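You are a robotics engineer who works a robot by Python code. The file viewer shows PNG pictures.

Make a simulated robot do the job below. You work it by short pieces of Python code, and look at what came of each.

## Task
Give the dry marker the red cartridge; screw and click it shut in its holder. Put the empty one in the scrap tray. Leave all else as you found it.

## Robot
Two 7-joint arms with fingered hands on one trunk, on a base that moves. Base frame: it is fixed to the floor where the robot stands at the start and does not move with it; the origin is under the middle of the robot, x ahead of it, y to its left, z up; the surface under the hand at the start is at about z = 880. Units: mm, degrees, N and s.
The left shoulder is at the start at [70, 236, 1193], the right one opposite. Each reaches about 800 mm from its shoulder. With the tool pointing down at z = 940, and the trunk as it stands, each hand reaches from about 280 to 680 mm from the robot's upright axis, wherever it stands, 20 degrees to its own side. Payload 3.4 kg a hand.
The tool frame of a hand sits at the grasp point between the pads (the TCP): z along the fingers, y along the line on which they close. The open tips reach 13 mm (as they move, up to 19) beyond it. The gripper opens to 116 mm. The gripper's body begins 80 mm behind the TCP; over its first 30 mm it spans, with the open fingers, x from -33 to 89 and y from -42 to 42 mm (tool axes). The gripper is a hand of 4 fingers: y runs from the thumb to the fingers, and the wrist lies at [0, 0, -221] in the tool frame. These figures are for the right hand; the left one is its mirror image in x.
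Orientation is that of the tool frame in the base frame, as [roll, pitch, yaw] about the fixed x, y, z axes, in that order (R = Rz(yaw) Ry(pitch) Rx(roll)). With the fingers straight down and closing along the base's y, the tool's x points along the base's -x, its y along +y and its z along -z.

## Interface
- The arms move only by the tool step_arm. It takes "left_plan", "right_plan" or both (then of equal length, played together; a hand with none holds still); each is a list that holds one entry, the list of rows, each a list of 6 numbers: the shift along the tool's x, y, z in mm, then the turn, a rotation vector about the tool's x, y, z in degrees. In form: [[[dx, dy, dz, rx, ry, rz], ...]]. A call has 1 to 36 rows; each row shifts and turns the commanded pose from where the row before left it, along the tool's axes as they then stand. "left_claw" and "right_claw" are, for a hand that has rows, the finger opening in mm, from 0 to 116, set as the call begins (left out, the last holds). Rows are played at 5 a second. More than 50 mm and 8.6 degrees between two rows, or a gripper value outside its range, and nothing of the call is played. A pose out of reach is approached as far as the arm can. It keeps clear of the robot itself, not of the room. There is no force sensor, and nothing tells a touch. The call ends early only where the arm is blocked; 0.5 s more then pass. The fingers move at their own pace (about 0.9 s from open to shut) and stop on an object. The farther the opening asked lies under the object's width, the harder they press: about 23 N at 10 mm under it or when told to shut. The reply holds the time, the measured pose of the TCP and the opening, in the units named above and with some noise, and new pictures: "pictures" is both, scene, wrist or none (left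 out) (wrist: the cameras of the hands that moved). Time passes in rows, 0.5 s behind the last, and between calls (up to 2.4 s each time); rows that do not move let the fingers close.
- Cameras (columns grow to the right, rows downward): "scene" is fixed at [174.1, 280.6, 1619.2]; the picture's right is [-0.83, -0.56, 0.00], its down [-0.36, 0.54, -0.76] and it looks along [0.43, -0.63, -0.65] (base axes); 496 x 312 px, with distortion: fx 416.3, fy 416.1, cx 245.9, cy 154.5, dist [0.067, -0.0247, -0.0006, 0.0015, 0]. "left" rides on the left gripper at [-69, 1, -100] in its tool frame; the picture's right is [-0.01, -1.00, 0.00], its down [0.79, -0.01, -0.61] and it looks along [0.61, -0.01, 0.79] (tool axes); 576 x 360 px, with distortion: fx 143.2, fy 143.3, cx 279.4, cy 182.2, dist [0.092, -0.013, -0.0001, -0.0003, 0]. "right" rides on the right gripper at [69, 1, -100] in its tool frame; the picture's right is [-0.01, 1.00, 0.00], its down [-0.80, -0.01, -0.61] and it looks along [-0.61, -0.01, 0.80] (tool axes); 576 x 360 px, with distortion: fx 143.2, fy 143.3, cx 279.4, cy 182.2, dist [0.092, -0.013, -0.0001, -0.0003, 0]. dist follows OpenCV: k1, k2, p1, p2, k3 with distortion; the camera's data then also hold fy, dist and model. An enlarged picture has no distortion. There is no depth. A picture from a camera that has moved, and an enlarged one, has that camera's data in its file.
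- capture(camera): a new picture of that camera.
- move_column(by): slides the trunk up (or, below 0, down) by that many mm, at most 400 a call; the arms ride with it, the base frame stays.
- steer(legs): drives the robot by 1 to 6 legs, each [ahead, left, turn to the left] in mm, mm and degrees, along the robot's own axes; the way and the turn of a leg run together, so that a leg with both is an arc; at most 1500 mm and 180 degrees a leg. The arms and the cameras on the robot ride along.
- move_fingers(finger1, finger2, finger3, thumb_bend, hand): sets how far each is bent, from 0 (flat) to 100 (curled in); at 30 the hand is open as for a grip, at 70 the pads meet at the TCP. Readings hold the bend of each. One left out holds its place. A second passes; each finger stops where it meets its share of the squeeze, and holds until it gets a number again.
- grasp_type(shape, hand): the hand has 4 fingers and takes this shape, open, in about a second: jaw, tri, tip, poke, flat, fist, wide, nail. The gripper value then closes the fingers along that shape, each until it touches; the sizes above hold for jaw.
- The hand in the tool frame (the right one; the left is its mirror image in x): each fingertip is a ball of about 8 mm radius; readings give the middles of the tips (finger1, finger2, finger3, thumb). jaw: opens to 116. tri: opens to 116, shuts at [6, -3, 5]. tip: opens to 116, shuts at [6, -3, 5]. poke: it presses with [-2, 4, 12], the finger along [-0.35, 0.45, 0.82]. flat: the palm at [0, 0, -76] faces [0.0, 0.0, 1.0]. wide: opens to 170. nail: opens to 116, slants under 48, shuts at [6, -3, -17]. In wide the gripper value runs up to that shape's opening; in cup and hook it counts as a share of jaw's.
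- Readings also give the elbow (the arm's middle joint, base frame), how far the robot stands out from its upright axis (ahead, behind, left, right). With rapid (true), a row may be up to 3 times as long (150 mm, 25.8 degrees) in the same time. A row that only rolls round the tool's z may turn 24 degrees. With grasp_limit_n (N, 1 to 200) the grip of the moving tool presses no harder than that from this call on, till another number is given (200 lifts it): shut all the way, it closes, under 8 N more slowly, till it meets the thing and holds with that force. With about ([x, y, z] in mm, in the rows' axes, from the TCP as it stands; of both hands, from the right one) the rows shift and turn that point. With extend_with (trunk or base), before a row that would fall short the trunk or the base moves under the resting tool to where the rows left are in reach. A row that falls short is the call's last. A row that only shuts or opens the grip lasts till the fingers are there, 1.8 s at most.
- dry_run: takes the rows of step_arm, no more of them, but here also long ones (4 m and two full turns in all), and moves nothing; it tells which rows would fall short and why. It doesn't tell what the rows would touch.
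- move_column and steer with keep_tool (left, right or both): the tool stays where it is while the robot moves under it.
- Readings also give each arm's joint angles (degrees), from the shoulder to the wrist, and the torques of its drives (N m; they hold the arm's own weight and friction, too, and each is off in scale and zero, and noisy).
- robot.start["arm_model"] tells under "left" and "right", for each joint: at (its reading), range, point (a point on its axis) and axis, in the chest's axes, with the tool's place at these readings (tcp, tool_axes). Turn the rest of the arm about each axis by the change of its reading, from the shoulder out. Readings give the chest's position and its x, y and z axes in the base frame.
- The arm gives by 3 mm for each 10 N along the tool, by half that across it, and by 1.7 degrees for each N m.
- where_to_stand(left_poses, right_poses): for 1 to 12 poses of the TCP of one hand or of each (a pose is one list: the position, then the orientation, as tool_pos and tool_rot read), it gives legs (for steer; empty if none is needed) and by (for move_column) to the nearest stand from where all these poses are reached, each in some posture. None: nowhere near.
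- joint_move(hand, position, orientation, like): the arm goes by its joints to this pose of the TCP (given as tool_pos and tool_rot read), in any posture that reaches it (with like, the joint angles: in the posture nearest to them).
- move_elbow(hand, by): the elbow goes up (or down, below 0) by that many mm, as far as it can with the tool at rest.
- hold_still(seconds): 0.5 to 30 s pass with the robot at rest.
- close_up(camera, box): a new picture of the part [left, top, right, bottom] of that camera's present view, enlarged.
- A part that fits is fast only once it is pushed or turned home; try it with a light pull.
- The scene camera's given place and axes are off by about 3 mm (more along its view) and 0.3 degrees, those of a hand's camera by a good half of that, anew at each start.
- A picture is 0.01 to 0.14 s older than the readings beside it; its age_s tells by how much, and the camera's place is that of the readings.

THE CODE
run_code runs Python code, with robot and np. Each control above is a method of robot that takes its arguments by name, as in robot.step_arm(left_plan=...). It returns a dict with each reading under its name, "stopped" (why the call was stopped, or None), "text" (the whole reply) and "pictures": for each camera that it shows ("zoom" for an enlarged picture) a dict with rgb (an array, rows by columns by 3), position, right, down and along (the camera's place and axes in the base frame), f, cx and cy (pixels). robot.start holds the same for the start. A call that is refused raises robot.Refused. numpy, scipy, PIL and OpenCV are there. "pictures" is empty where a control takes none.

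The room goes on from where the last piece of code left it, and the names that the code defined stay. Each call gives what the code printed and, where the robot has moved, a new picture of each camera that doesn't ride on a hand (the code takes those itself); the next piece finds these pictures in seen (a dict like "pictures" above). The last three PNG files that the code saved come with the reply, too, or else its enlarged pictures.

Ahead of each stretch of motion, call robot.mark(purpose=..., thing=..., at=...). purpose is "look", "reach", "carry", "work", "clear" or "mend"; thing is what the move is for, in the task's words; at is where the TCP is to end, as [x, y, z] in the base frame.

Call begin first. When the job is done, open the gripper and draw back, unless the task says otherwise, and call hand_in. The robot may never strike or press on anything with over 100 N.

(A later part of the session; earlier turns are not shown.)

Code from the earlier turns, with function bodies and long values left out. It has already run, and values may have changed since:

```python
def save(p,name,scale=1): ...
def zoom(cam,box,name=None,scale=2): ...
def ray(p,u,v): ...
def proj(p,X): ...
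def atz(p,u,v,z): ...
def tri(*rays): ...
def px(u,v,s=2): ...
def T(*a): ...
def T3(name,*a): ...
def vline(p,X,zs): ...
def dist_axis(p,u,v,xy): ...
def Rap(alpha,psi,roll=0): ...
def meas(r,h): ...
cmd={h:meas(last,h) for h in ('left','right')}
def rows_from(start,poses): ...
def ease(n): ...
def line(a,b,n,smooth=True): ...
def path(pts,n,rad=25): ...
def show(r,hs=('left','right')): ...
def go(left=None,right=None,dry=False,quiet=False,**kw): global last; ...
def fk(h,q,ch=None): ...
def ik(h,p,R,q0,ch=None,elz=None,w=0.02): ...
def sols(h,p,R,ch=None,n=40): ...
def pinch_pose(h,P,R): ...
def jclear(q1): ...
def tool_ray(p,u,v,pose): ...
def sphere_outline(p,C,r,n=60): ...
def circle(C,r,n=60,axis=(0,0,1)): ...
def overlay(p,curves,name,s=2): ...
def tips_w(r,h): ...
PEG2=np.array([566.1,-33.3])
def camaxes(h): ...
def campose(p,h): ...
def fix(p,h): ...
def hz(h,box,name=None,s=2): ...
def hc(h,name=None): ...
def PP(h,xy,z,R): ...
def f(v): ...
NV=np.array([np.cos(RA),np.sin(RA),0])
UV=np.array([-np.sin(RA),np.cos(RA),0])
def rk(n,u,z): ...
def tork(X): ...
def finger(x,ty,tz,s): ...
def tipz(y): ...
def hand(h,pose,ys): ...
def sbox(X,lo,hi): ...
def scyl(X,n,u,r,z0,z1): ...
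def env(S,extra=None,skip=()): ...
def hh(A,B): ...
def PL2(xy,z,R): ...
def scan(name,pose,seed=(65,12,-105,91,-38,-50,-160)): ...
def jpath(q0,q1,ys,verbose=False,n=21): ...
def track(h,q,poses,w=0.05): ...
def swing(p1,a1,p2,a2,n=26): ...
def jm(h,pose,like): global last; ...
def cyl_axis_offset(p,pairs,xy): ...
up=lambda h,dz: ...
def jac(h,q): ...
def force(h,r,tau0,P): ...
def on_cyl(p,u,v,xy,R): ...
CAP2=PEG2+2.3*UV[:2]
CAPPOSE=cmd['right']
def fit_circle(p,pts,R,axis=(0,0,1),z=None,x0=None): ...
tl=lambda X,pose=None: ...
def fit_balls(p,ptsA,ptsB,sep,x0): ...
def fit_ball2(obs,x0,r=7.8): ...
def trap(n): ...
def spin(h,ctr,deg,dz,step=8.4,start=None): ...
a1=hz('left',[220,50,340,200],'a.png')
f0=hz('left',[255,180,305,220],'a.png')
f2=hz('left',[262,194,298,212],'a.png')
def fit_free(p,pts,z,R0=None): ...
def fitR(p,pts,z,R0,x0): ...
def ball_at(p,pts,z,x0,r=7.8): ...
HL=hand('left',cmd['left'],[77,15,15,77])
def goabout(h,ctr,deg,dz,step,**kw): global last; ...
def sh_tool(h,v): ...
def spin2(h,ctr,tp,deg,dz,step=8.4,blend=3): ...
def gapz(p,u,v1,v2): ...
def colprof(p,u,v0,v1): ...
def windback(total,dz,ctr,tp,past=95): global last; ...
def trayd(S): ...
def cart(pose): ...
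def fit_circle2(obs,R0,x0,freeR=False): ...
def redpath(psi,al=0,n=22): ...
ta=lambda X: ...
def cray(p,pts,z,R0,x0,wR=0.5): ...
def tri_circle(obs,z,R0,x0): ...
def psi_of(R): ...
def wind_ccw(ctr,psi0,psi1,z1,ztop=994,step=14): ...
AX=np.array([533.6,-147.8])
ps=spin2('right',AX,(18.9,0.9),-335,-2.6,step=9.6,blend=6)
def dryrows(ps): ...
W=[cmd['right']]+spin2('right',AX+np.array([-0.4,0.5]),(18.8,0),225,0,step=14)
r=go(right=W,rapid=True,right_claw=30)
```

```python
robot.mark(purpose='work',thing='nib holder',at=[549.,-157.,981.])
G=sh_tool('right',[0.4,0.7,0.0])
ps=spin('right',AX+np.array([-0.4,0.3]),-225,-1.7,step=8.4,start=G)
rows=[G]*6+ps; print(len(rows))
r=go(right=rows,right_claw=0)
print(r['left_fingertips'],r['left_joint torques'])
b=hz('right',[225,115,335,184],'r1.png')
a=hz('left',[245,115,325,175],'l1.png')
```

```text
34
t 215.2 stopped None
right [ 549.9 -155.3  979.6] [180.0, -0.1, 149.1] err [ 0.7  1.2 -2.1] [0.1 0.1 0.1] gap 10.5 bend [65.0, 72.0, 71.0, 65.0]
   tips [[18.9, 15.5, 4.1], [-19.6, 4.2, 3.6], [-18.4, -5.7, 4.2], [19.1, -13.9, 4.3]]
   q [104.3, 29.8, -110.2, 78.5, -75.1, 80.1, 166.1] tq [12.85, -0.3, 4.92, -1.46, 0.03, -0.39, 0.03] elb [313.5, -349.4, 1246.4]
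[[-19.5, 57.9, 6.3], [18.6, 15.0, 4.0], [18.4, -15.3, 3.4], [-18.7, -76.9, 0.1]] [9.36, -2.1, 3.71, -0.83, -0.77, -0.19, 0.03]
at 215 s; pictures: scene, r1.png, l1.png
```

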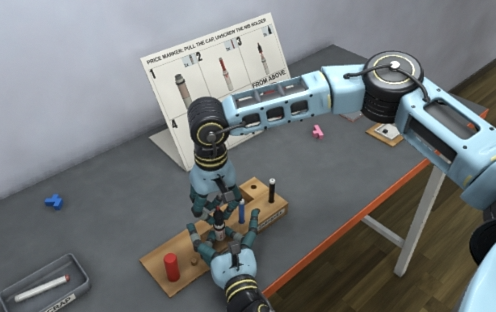

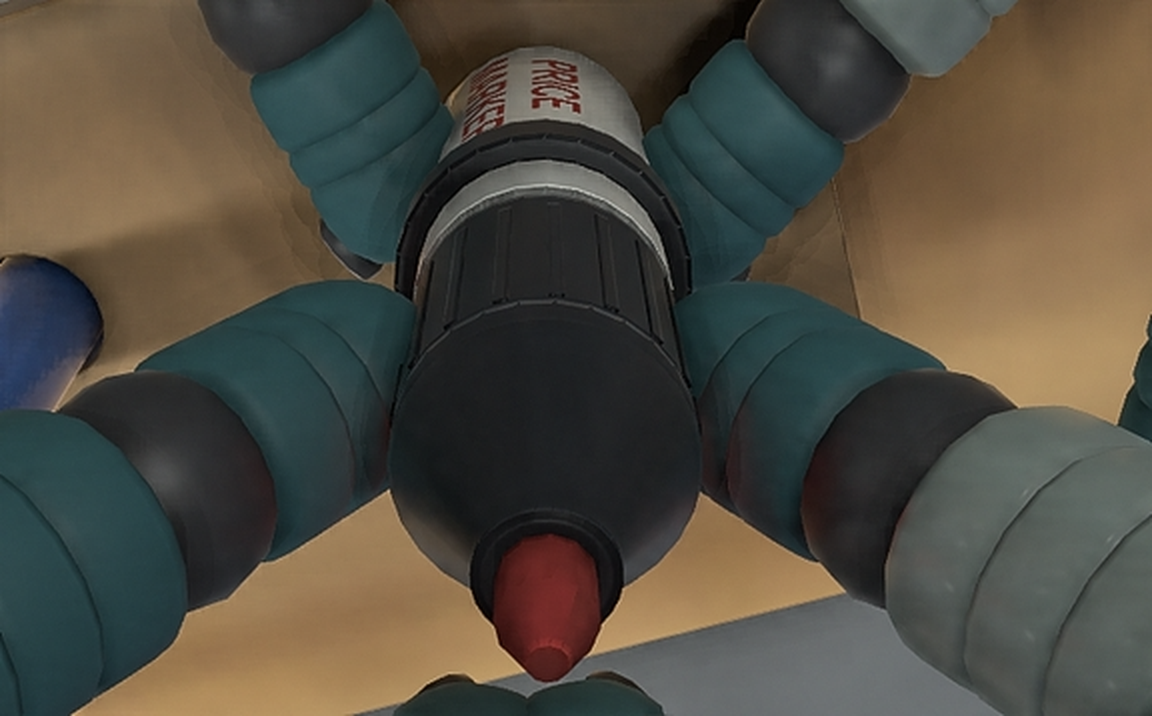

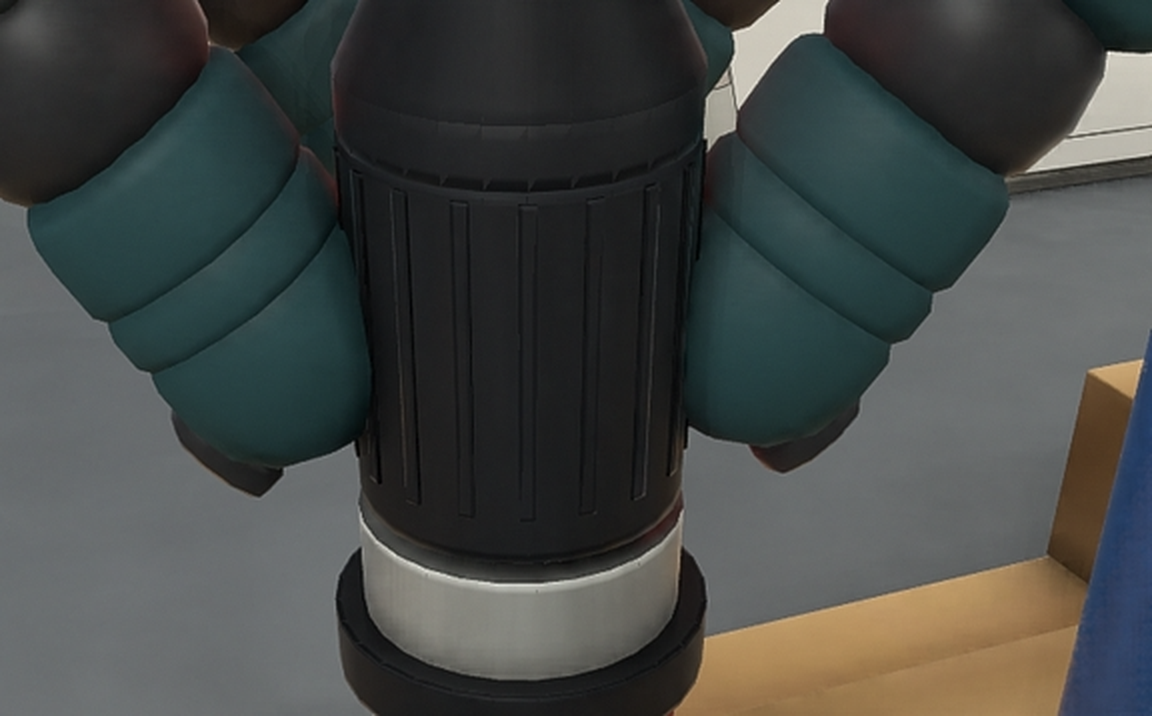

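```python
W=[cmd['right']]+spin2('right',AX+np.array([-0.3,0.2]),(18.8,0),222,0,step=14)
print(len(W),min(min(env(hand('right',q,[23]*4)).values()) for q in W),min(hh(hand('right',q,[23]*4),HL) for q in W))
robot.mark(purpose='reach',thing='nib holder',at=[float(x) for x in W[-1][0]])
r=go(right=W,rapid=True,right_claw=30)
b=hz('right',[225,115,335,184],'r1.png')
a=hz('left',[245,115,325,175],'l1.png')
```

```text
18 15.6 10.2
t 220.1 stopped None
right [ 515.8 -149.1  978.5] [-179.8, 0.1, 10.9] err [ 1.   2.1 -3.2] [ 0.2  0.1 -0.1] gap 30.3 bend [60.0, 60.0, 59.0, 59.0]
   tips [[19.2, 22.9, 4.3], [-18.8, 22.7, 3.6], [-19.4, -23.9, 5.0], [18.8, -22.7, 4.4]]
   q [99.0, 35.8, -100.4, 89.5, -82.6, 84.8, -48.2] tq [12.86, 0.18, 5.83, -0.85, -0.08, -0.1, -0.05] elb [309.0, -374.3, 1225.9]
at 220 s; pictures: scene, r1.png, l1.png
```

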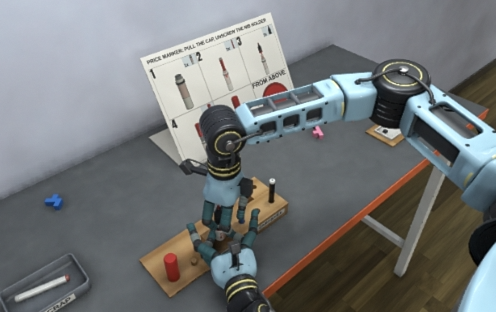

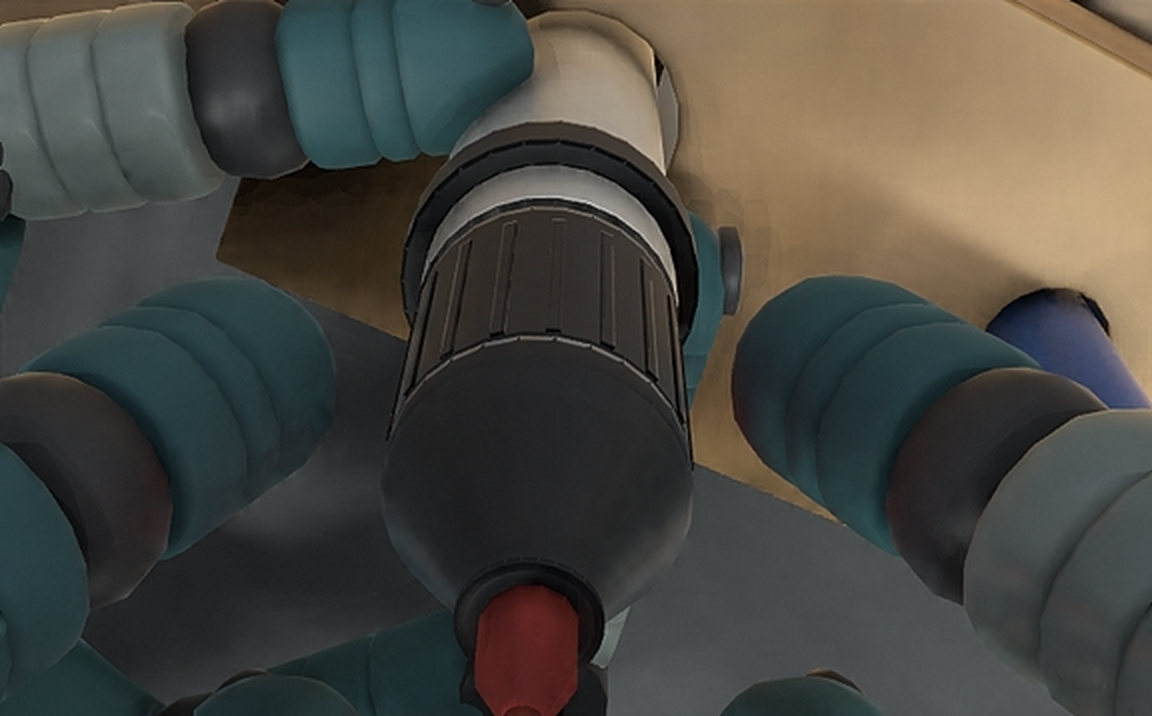

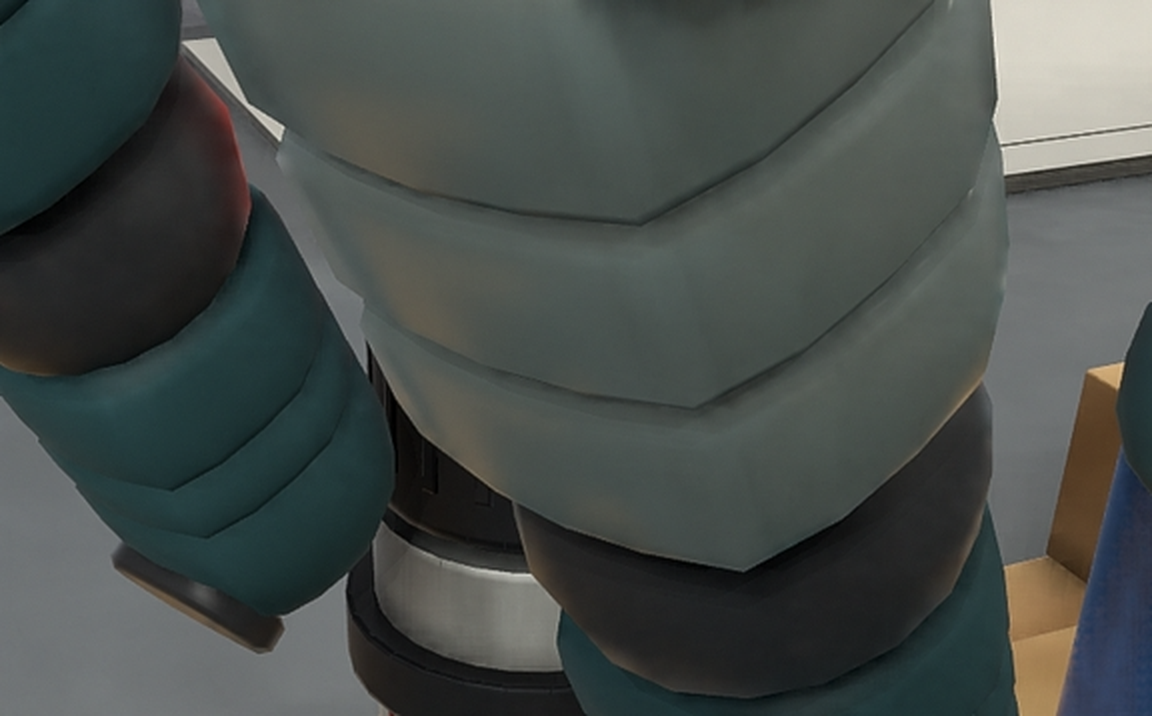

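```python
robot.mark(purpose='work',thing='nib holder',at=[549.,-157.,981.])
G=sh_tool('right',[-1.1,0.4,0.0])
r=go(right=[G]*7,right_claw=0,quiet=True)
b0=hz('right',[225,115,335,184],'r0.png')
AX=np.array([533.4,-148.0])
ps=spin2('right',AX,(18.9,0.6),-160,-1.2,step=8.0,blend=12)
r=go(right=ps)
print(r['left_fingertips'],r['left_joint torques'])
b=hz('right',[225,115,335,184],'r1.png')
a=hz('left',[245,125,325,185],'l1.png')
```

```text
t 226.9 stopped None
right [ 550.8 -137.3  978. ] [179.9, 0.1, -148.8] err [ 0.9  1.5 -2.5] [ 0.1 -0.   0.2] gap 11.2 bend [66.0, 72.0, 71.0, 64.0]
   tips [[19.0, 15.1, 4.1], [-18.9, 4.1, 3.6], [-19.4, -5.5, 4.0], [19.0, -15.4, 3.4]]
   q [100.8, 28.0, -105.0, 77.3, -78.4, 82.5, 106.1] tq [13.34, 0.92, 5.53, -1.95, -0.17, 0.19, -0.07] elb [324.0, -339.6, 1233.3]
[[-19.5, 57.9, 6.3], [18.6, 15.0, 4.0], [18.4, -15.3, 3.4], [-18.7, -76.9, 0.1]] [9.13, 0.47, 3.48, -2.07, -0.28, -0.62, 0.05]
at 227 s; pictures: scene, r0.png, r1.png, l1.png
```

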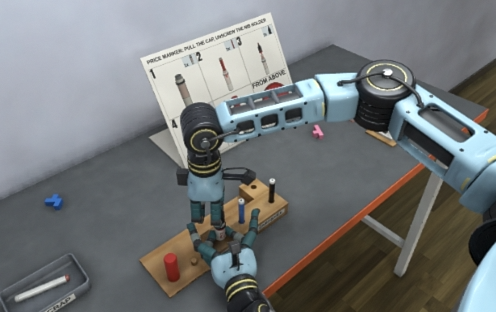

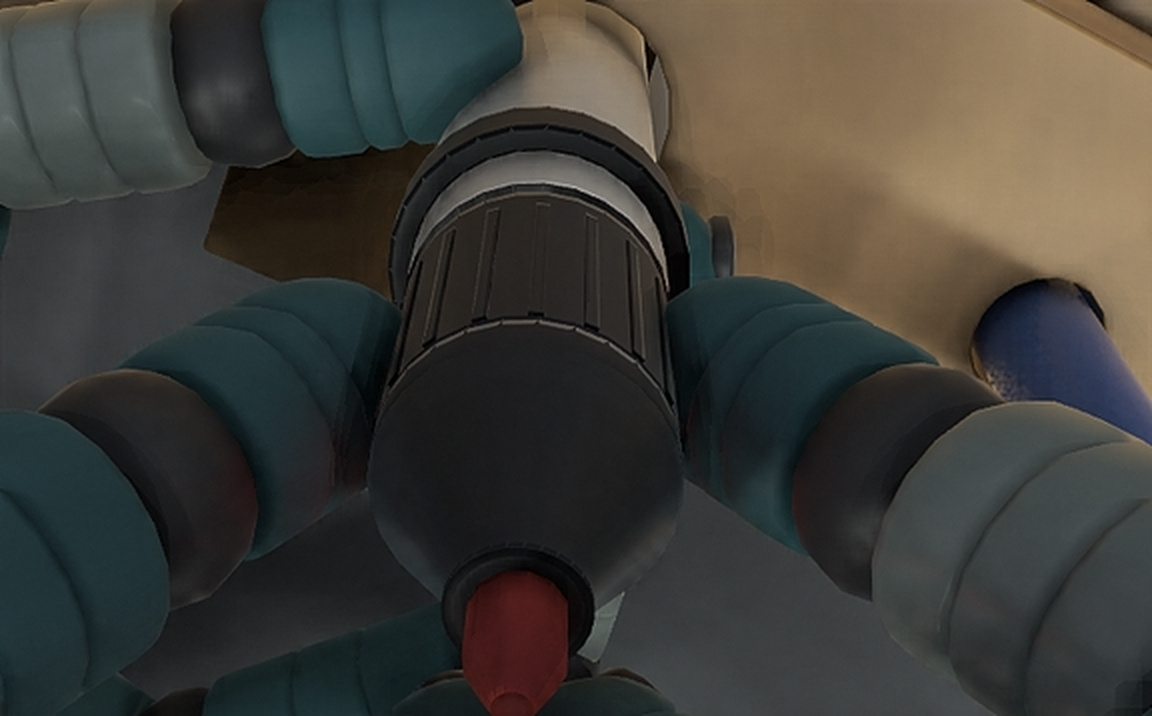

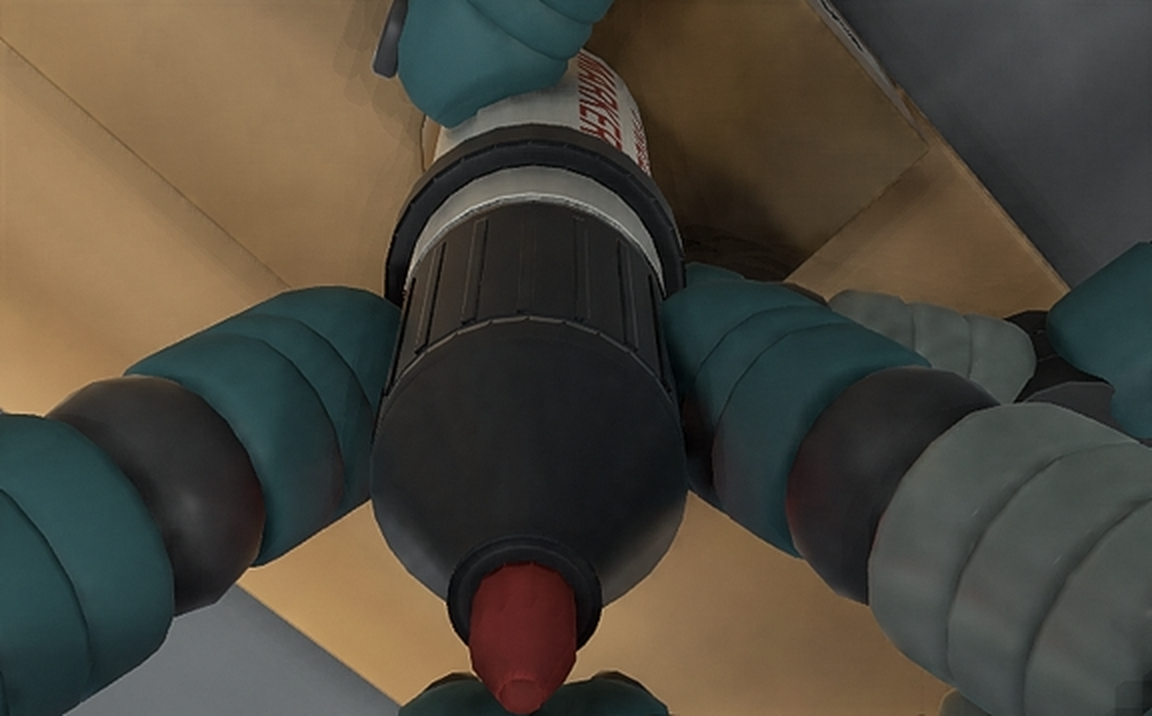

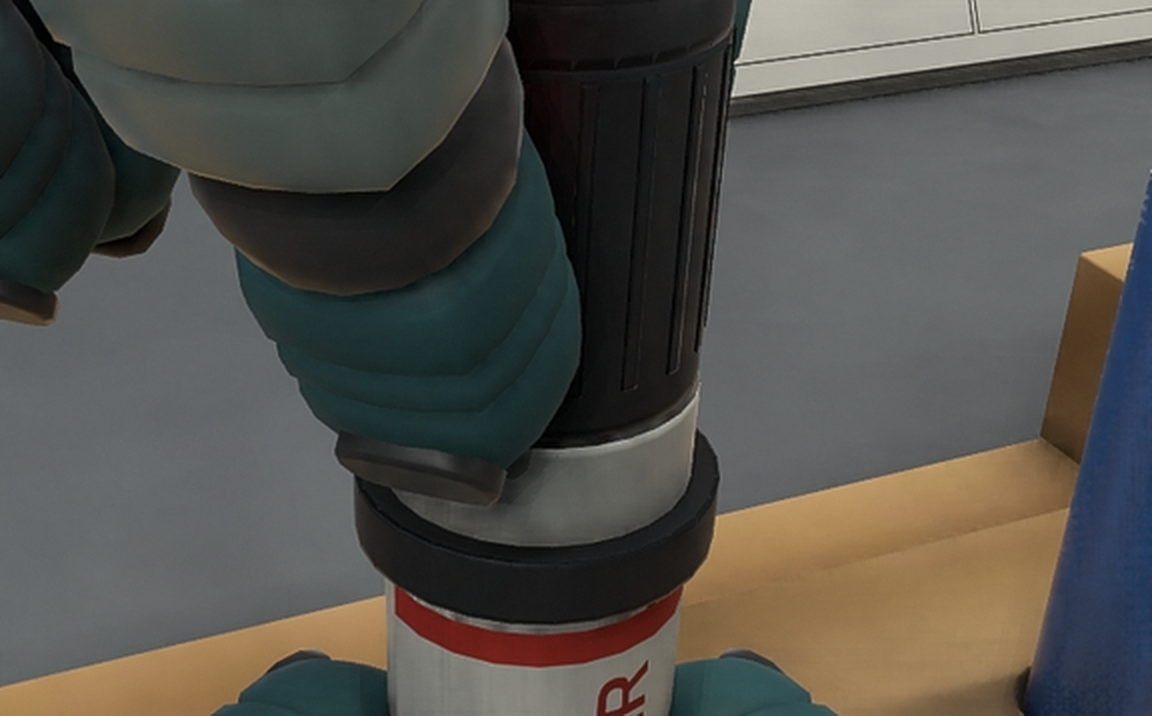

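```python
ps=spin('right',AX,-30,-0.3,step=6)
r=go(right=ps)
print(r['left_fingertips'],r['left_joint torques'])
b=hz('right',[225,115,335,184],'r1.png')
a=hz('left',[245,125,325,185],'l1.png')
```

```text
t 228.7 stopped None
right [ 552.8 -146.9  977.5] [-180.0, 0.0, -179.0] err [ 0.5  1.4 -2.7] [-0.  0. -0.] gap 11.5 bend [66.0, 72.0, 71.0, 64.0]
   tips [[18.3, 14.2, 3.2], [-18.9, 4.1, 3.6], [-19.4, -5.5, 4.0], [19.0, -15.4, 3.4]]
   q [103.0, 28.5, -108.3, 77.2, -76.3, 80.9, 135.0] tq [13.86, -0.25, 4.98, -1.68, -0.22, 0.14, 0.01] elb [319.6, -342.5, 1238.6]
[[-19.5, 57.9, 6.3], [18.6, 15.0, 4.0], [18.4, -15.3, 3.4], [-18.7, -76.9, 0.1]] [9.99, 0.83, 4.1, -1.99, -0.39, -0.73, 0.05]
at 229 s; pictures: scene, r1.png, l1.png
```

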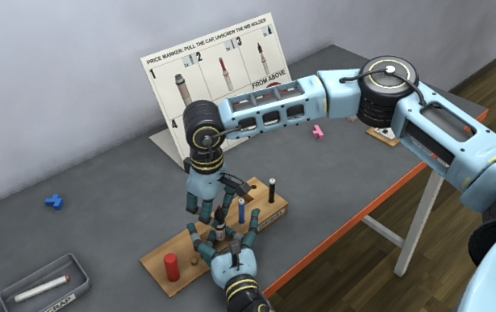

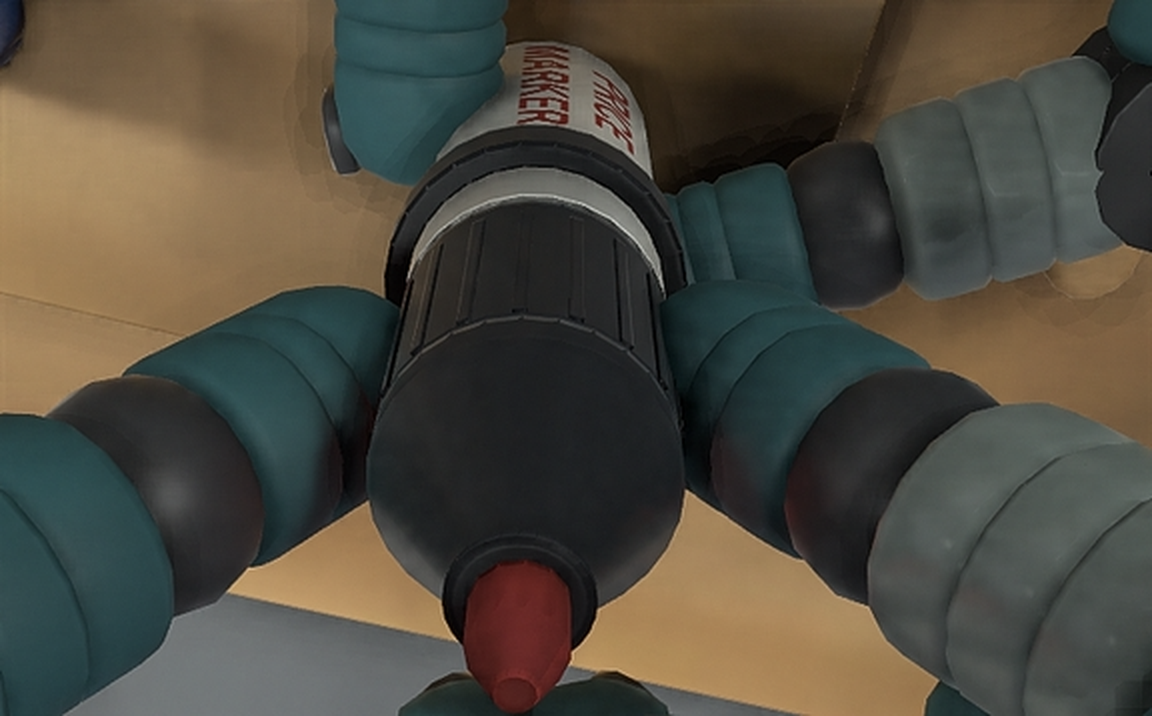

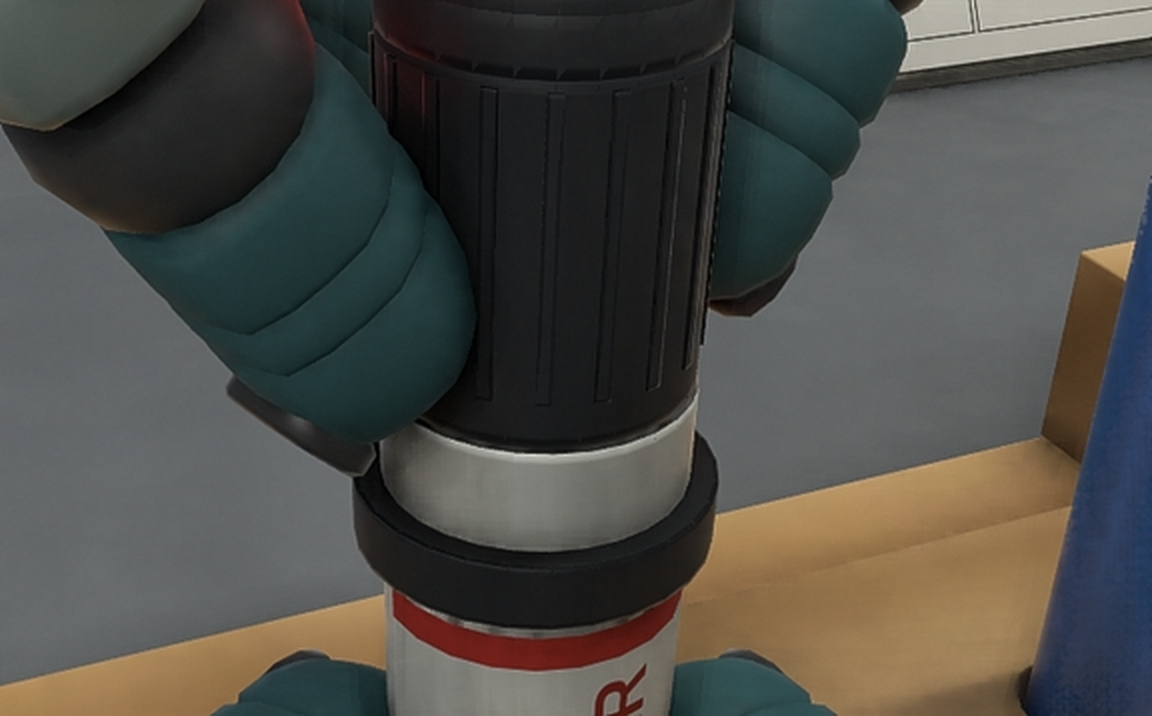

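```python
ps=spin('right',AX,-32,-0.2,step=6)
r=go(right=ps)
print(r['left_fingertips'],r['left_joint torques'])
b=hz('right',[225,115,335,184],'r1.png')
a=hz('left',[245,125,325,185],'l1.png')
a2=hz('left',[262,145,306,177],'l2.png')
```

```text
t 230.8 stopped None
right [ 549.5 -157.8  977.9] [179.7, -0.1, 149.2] err [ 0.2  0.4 -2.1] [ 0.3 -0.1  0.2] gap 11.2 bend [66.0, 72.0, 71.0, 64.0]
   tips [[18.3, 14.2, 3.2], [-18.9, 4.1, 3.6], [-19.4, -5.5, 4.0], [18.1, -15.1, 2.9]]
   q [104.2, 30.4, -109.7, 78.9, -75.4, 80.0, 165.9] tq [13.21, 0.82, 5.17, -1.98, -0.11, 0.26, 0.07] elb [314.8, -351.4, 1245.4]
[[-19.5, 57.9, 6.3], [18.6, 15.0, 4.0], [18.4, -15.3, 3.4], [-18.7, -76.9, 0.1]] [9.88, 1.44, 3.62, -2.05, -0.14, -0.93, 0.04]
at 231 s; pictures: scene, r1.png, l1.png, l2.png
```

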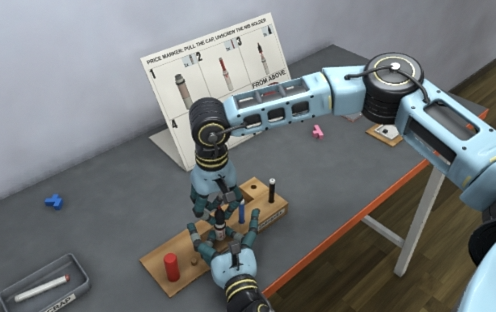

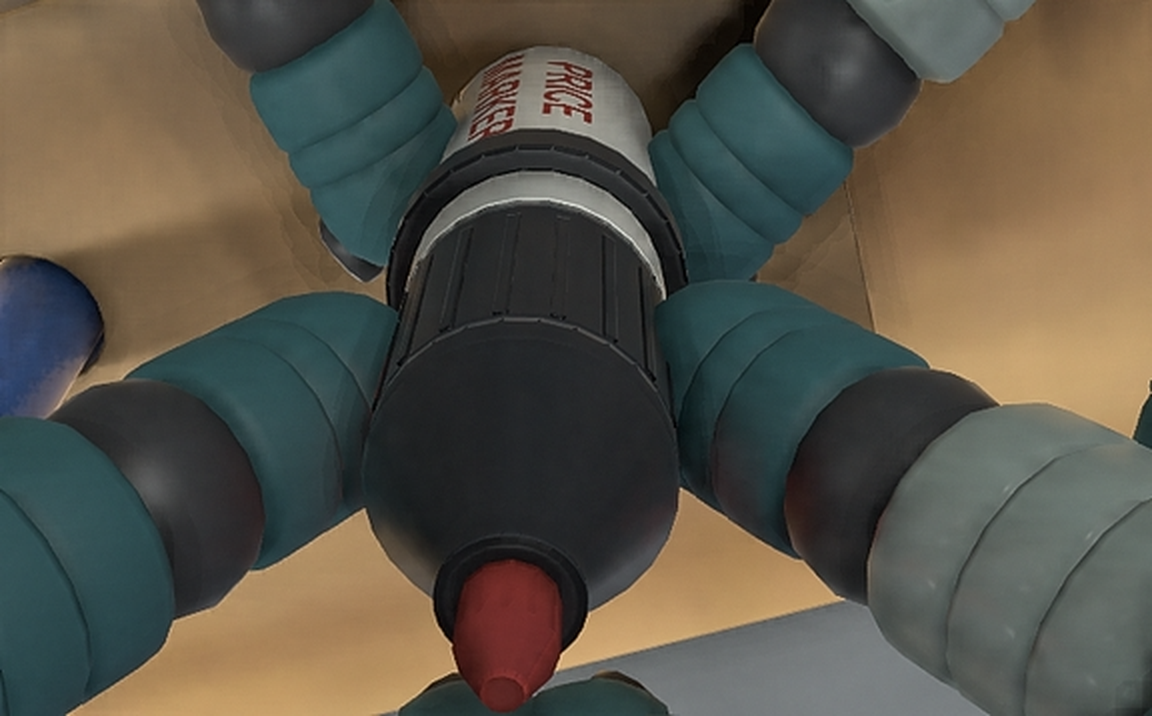

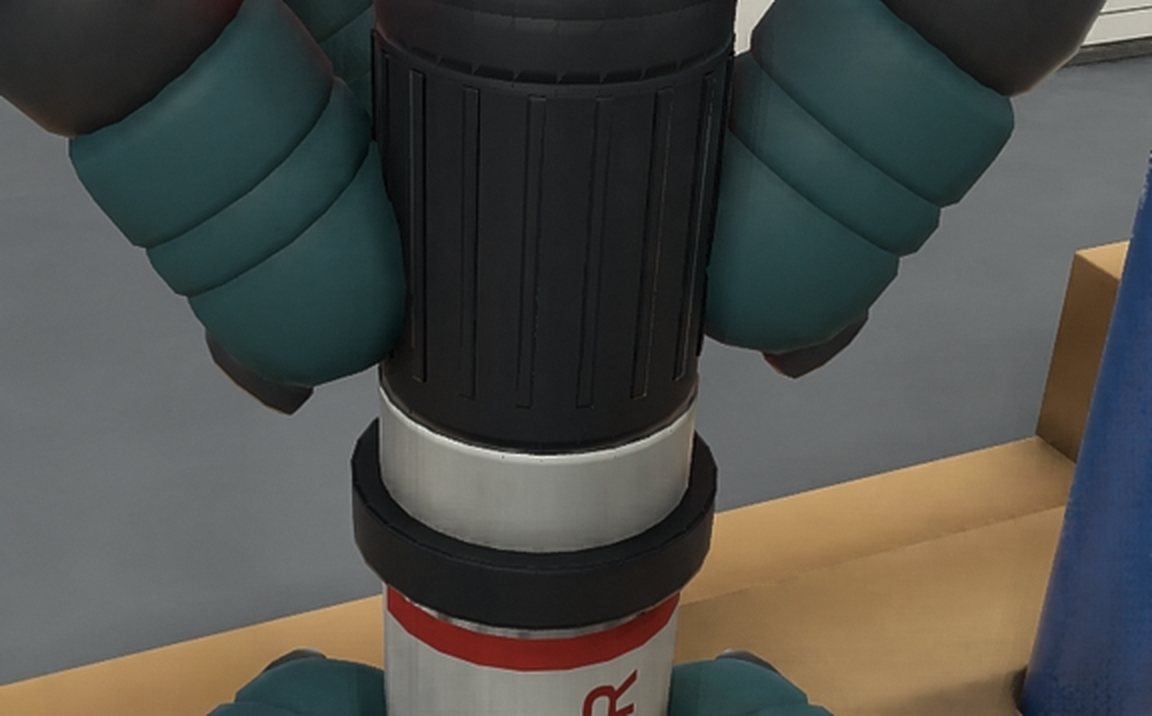

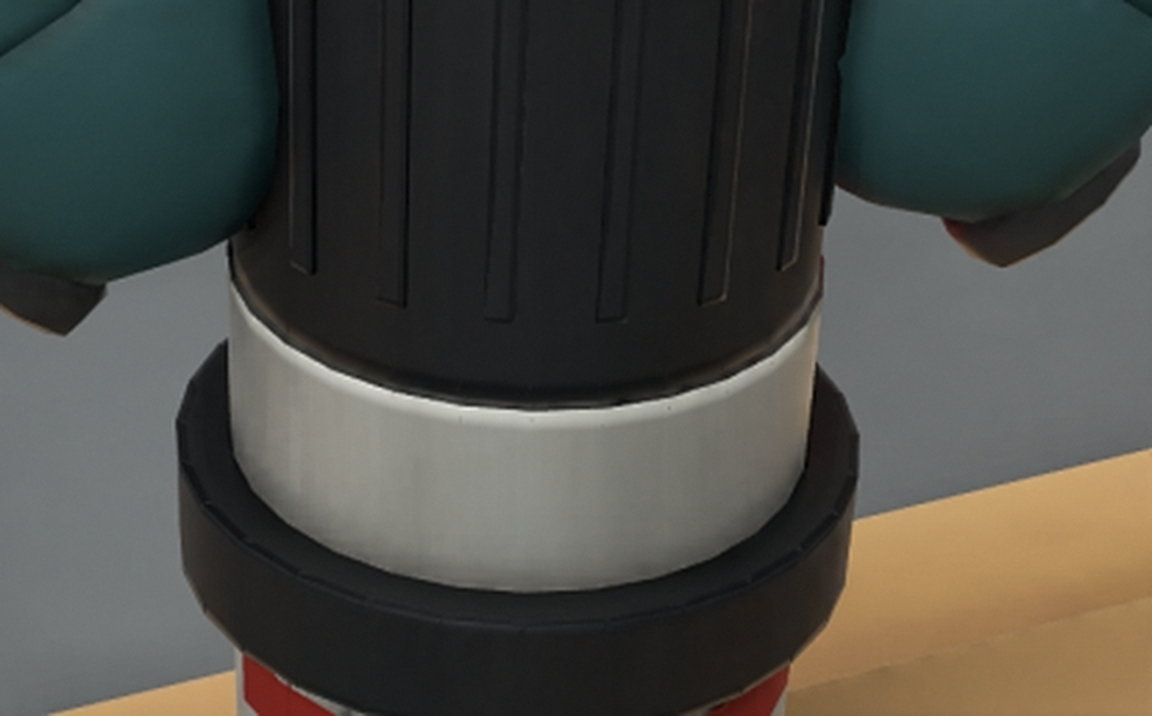

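```python
ps=spin('right',AX,-11,0,step=3)
r=go(right=ps)
print(r['left_fingertips'],r['left_joint torques'])
b=hz('right',[225,115,335,184],'r1.png')
a=hz('left',[245,125,325,185],'l1.png')
a2=hz('left',[262,145,306,177],'l2.png')
```

```text
t 232.4 stopped None
right [ 548.1 -160.2  976.8] [179.9, -0.2, 138.2] err [ 1.1  0.9 -3.2] [0.2 0.1 0.2] gap 11.2 bend [66.0, 72.0, 71.0, 64.0]
   tips [[18.3, 14.2, 3.2], [-18.9, 4.1, 3.6], [-19.4, -5.5, 4.0], [18.1, -15.1, 2.9]]
   q [116.1, 25.0, -129.0, 79.7, -60.1, 69.8, 172.9] tq [13.23, 0.55, 3.43, -2.92, -0.16, 0.47, 0.13] elb [306.5, -329.8, 1291.1]
[[-19.5, 57.9, 6.3], [19.2, 16.2, 4.3], [18.7, -14.3, 3.2], [-18.7, -76.9, 0.1]] [10.17, 3.76, 3.42, -2.84, 0.24, -1.23, -0.01]
at 232 s; pictures: scene, r1.png, l1.png, l2.png
```

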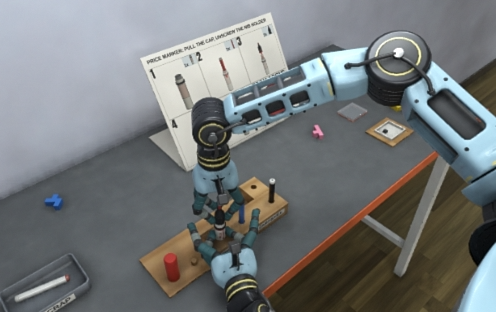

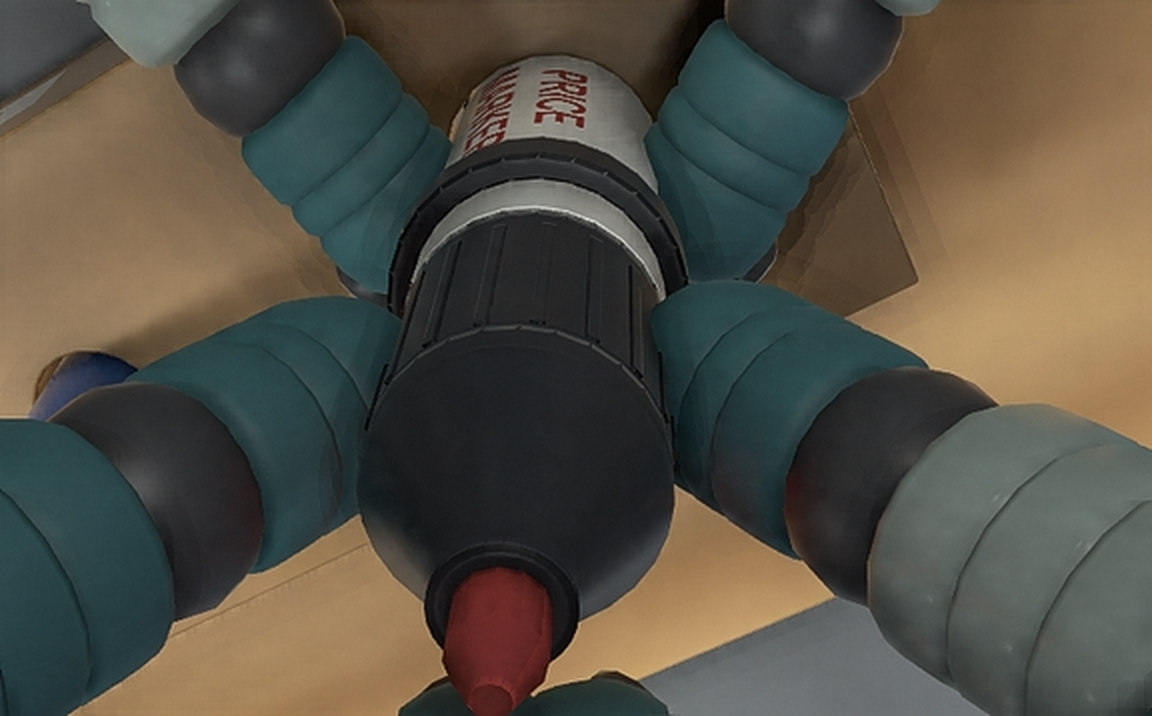

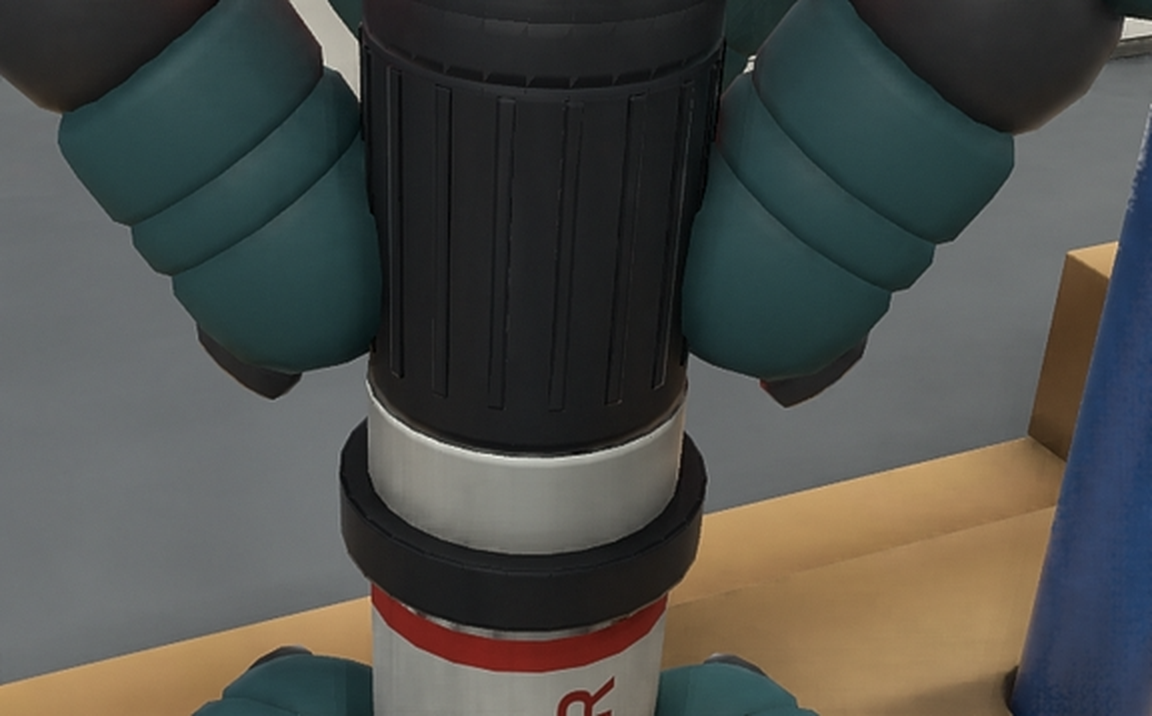

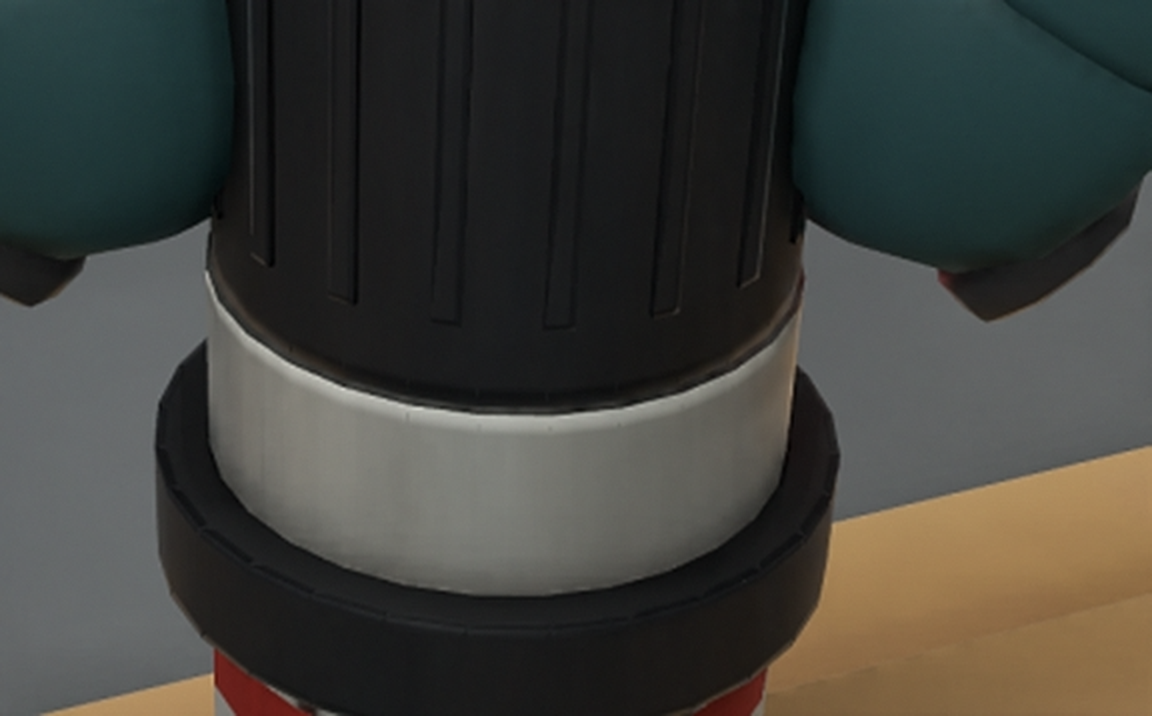

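```python
import os, glob
print(sorted([(os.path.getmtime(f),f) for f in glob.glob('*.png')])[-80:])
for k,v in list(globals().items()):
    if isinstance(v,dict) and 'rgb' in v: print(k,np.array(v['position']).round(0),round(v['f']),v['rgb'].shape)
```

```text
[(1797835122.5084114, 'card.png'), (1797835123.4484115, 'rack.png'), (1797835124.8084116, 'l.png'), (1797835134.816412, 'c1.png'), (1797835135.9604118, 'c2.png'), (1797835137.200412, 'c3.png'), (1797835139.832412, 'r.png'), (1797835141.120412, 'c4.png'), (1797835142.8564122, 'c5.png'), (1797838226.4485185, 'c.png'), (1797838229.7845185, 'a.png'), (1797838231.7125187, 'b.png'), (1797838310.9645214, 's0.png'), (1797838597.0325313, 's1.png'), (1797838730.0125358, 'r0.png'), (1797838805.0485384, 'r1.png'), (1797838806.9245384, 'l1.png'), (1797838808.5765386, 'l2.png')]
z1 [ 174.  281. 1619.] 2177 (312, 496, 3)
z2 [ 174.  281. 1619.] 2182 (312, 496, 3)
z3 [ 174.  281. 1619.] 1585 (312, 496, 3)
z4 [ 174.  281. 1619.] 1735 (312, 496, 3)
z5 [ 174.  281. 1619.] 419 (312, 496, 3)
L1 [ 526.   46. 1213.] 487 (358, 576, 3)
L2 [ 526.   46. 1213.] 601 (358, 576, 3)
R1 [ 343. -395. 1183.] 781 (358, 576, 3)
z6 [ 174.  281. 1619.] 1870 (312, 496, 3)
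R2 [ 343. -395. 1183.] 750 (358, 576, 3)
R3 [ 343. -395. 1183.] 845 (358, 576, 3)
S0 [ 174.  281. 1619.] 416 (312, 496, 3)
z7 [ 174.  281. 1619.] 2369 (312, 496, 3)
z8 [ 174.  281. 1619.] 2730 (312, 496, 3)
z9 [ 526.   46. 1213.] 1394 (358, 576, 3)
Lc [ 366.  -69. 1104.] 143 (360, 576, 3)
Rc [ 478. -163. 1209.] 143 (360, 576, 3)
p [ 454.  -83. 1017.] 520 (358, 576, 3)
L3 [ 366.  -69. 1104.] 480 (358, 576, 3)
R4 [ 346. -366. 1220.] 849 (358, 576, 3)
z10 [ 174.  281. 1619.] 1044 (312, 496, 3)
R5 [ 478. -163. 1209.] 502 (358, 576, 3)
zr [ 490. -135. 1118.] 646 (358, 576, 3)
zl [ 367.  -68. 1104.] 537 (358, 576, 3)
zs [ 174.  281. 1619.] 1532 (312, 496, 3)
before [ 367.  -68. 1104.] 1066 (358, 576, 3)
after [ 366.  -68. 1104.] 1066 (358, 576, 3)
s [ 174.  281. 1619.] 2602 (312, 496, 3)
a [ 454.  -83. 1016.] 868 (358, 576, 3)
b [ 495. -111. 1081.] 758 (358, 576, 3)
a0 [ 453.  -83. 1016.] 873 (358, 576, 3)
a1 [ 452.  -82. 1017.] 361 (358, 576, 3)
a2 [ 454.  -83. 1016.] 1618 (358, 576, 3)
full [ 452.  -82. 1018.] 143 (360, 576, 3)
zn [ 174.  281. 1619.] 2598 (312, 496, 3)
b2 [ 641. -165. 1138.] 497 (358, 576, 3)
b0 [ 585. -140. 1083.] 758 (358, 576, 3)
b1 [ 493. -181. 1085.] 929 (358, 576, 3)
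f0 [ 452.  -82. 1017.] 1290 (358, 576, 3)
f1 [ 453.  -84. 1016.] 436 (358, 576, 3)
f2 [ 452.  -83. 1017.] 2295 (358, 576, 3)
bf [ 641. -166. 1138.] 143 (360, 576, 3)
zt [ 174.  281. 1619.] 1167 (312, 496, 3)
Lcf [ 367.  -68. 1104.] 143 (360, 576, 3)
Rcf [ 476. -161. 1212.] 143 (360, 576, 3)
at 232 s; pictures: none, as the robot has not moved
```

```python
save(f0,'a.png',2); save(f2,'b.png',2); save(a1,'c.png',2)
```

```text
at 232 s; pictures: a.png, b.png, c.png
```

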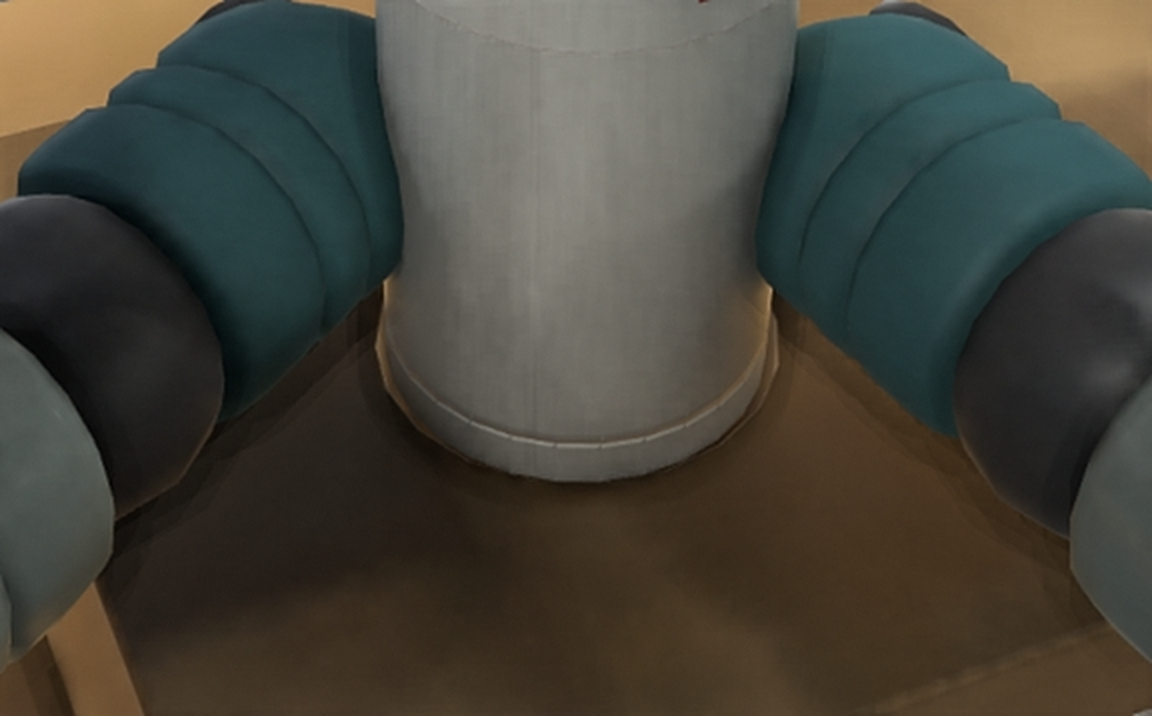

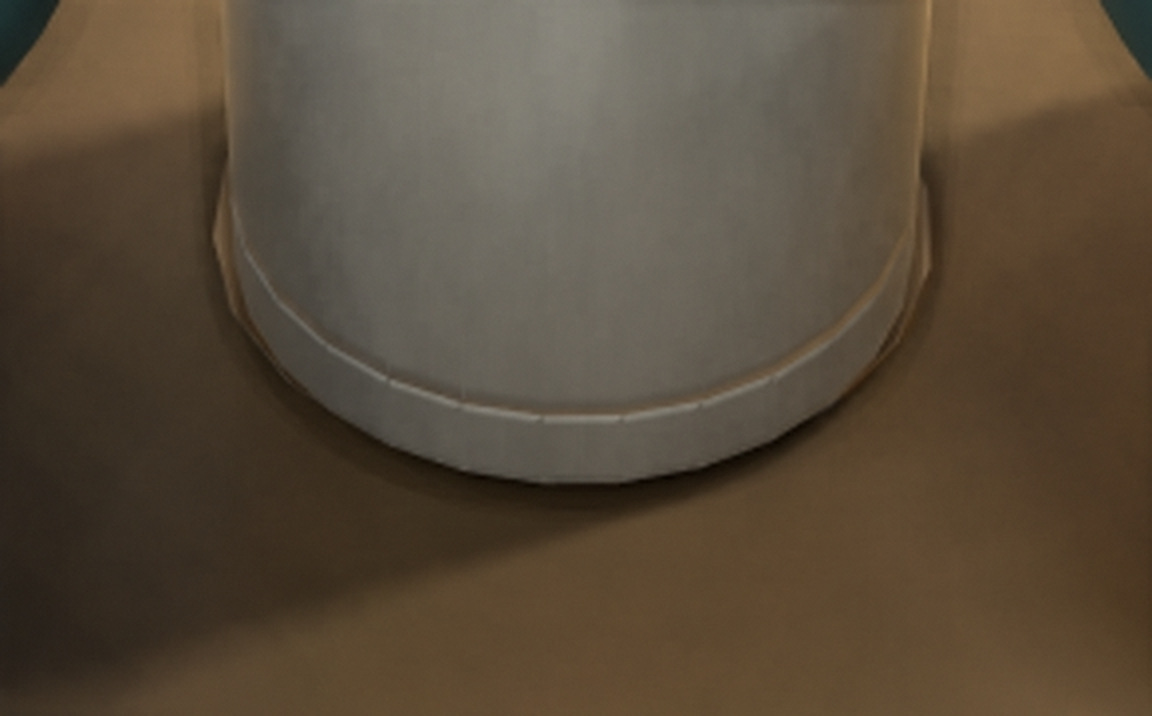

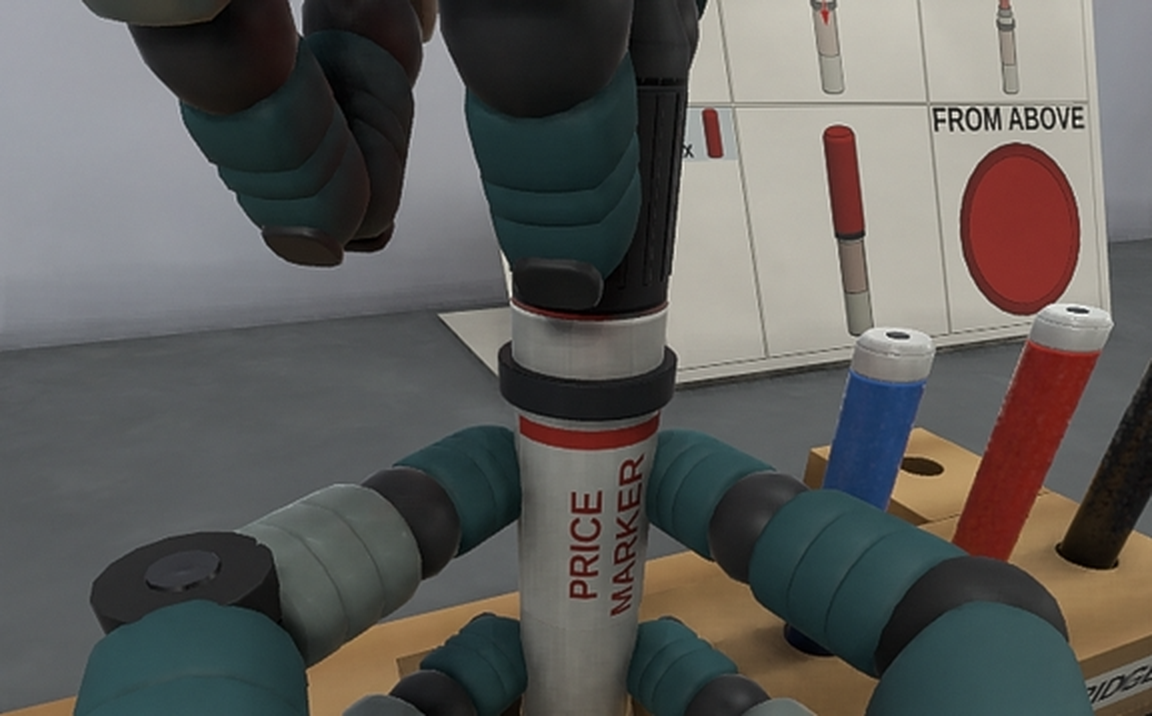

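```python
sc=zoom('scene',[145,240,205,290],'a.png')
lc=hz('left',[0,120,200,300],'b.png')
print(PEG2,CAP2,UV,NV,CAPPOSE)
```

```text
[566.1 -33.3] [566.7 -31.1] [0.2 1.  0. ] [ 1.  -0.2  0. ] (array([573.8, -13.5, 935.8]), array([[-0.4, -0.9,  0. ],
       [-0.9,  0.4,  0. ],
       [-0. ,  0. , -1. ]]))
at 232 s; pictures: a.png, b.png
```

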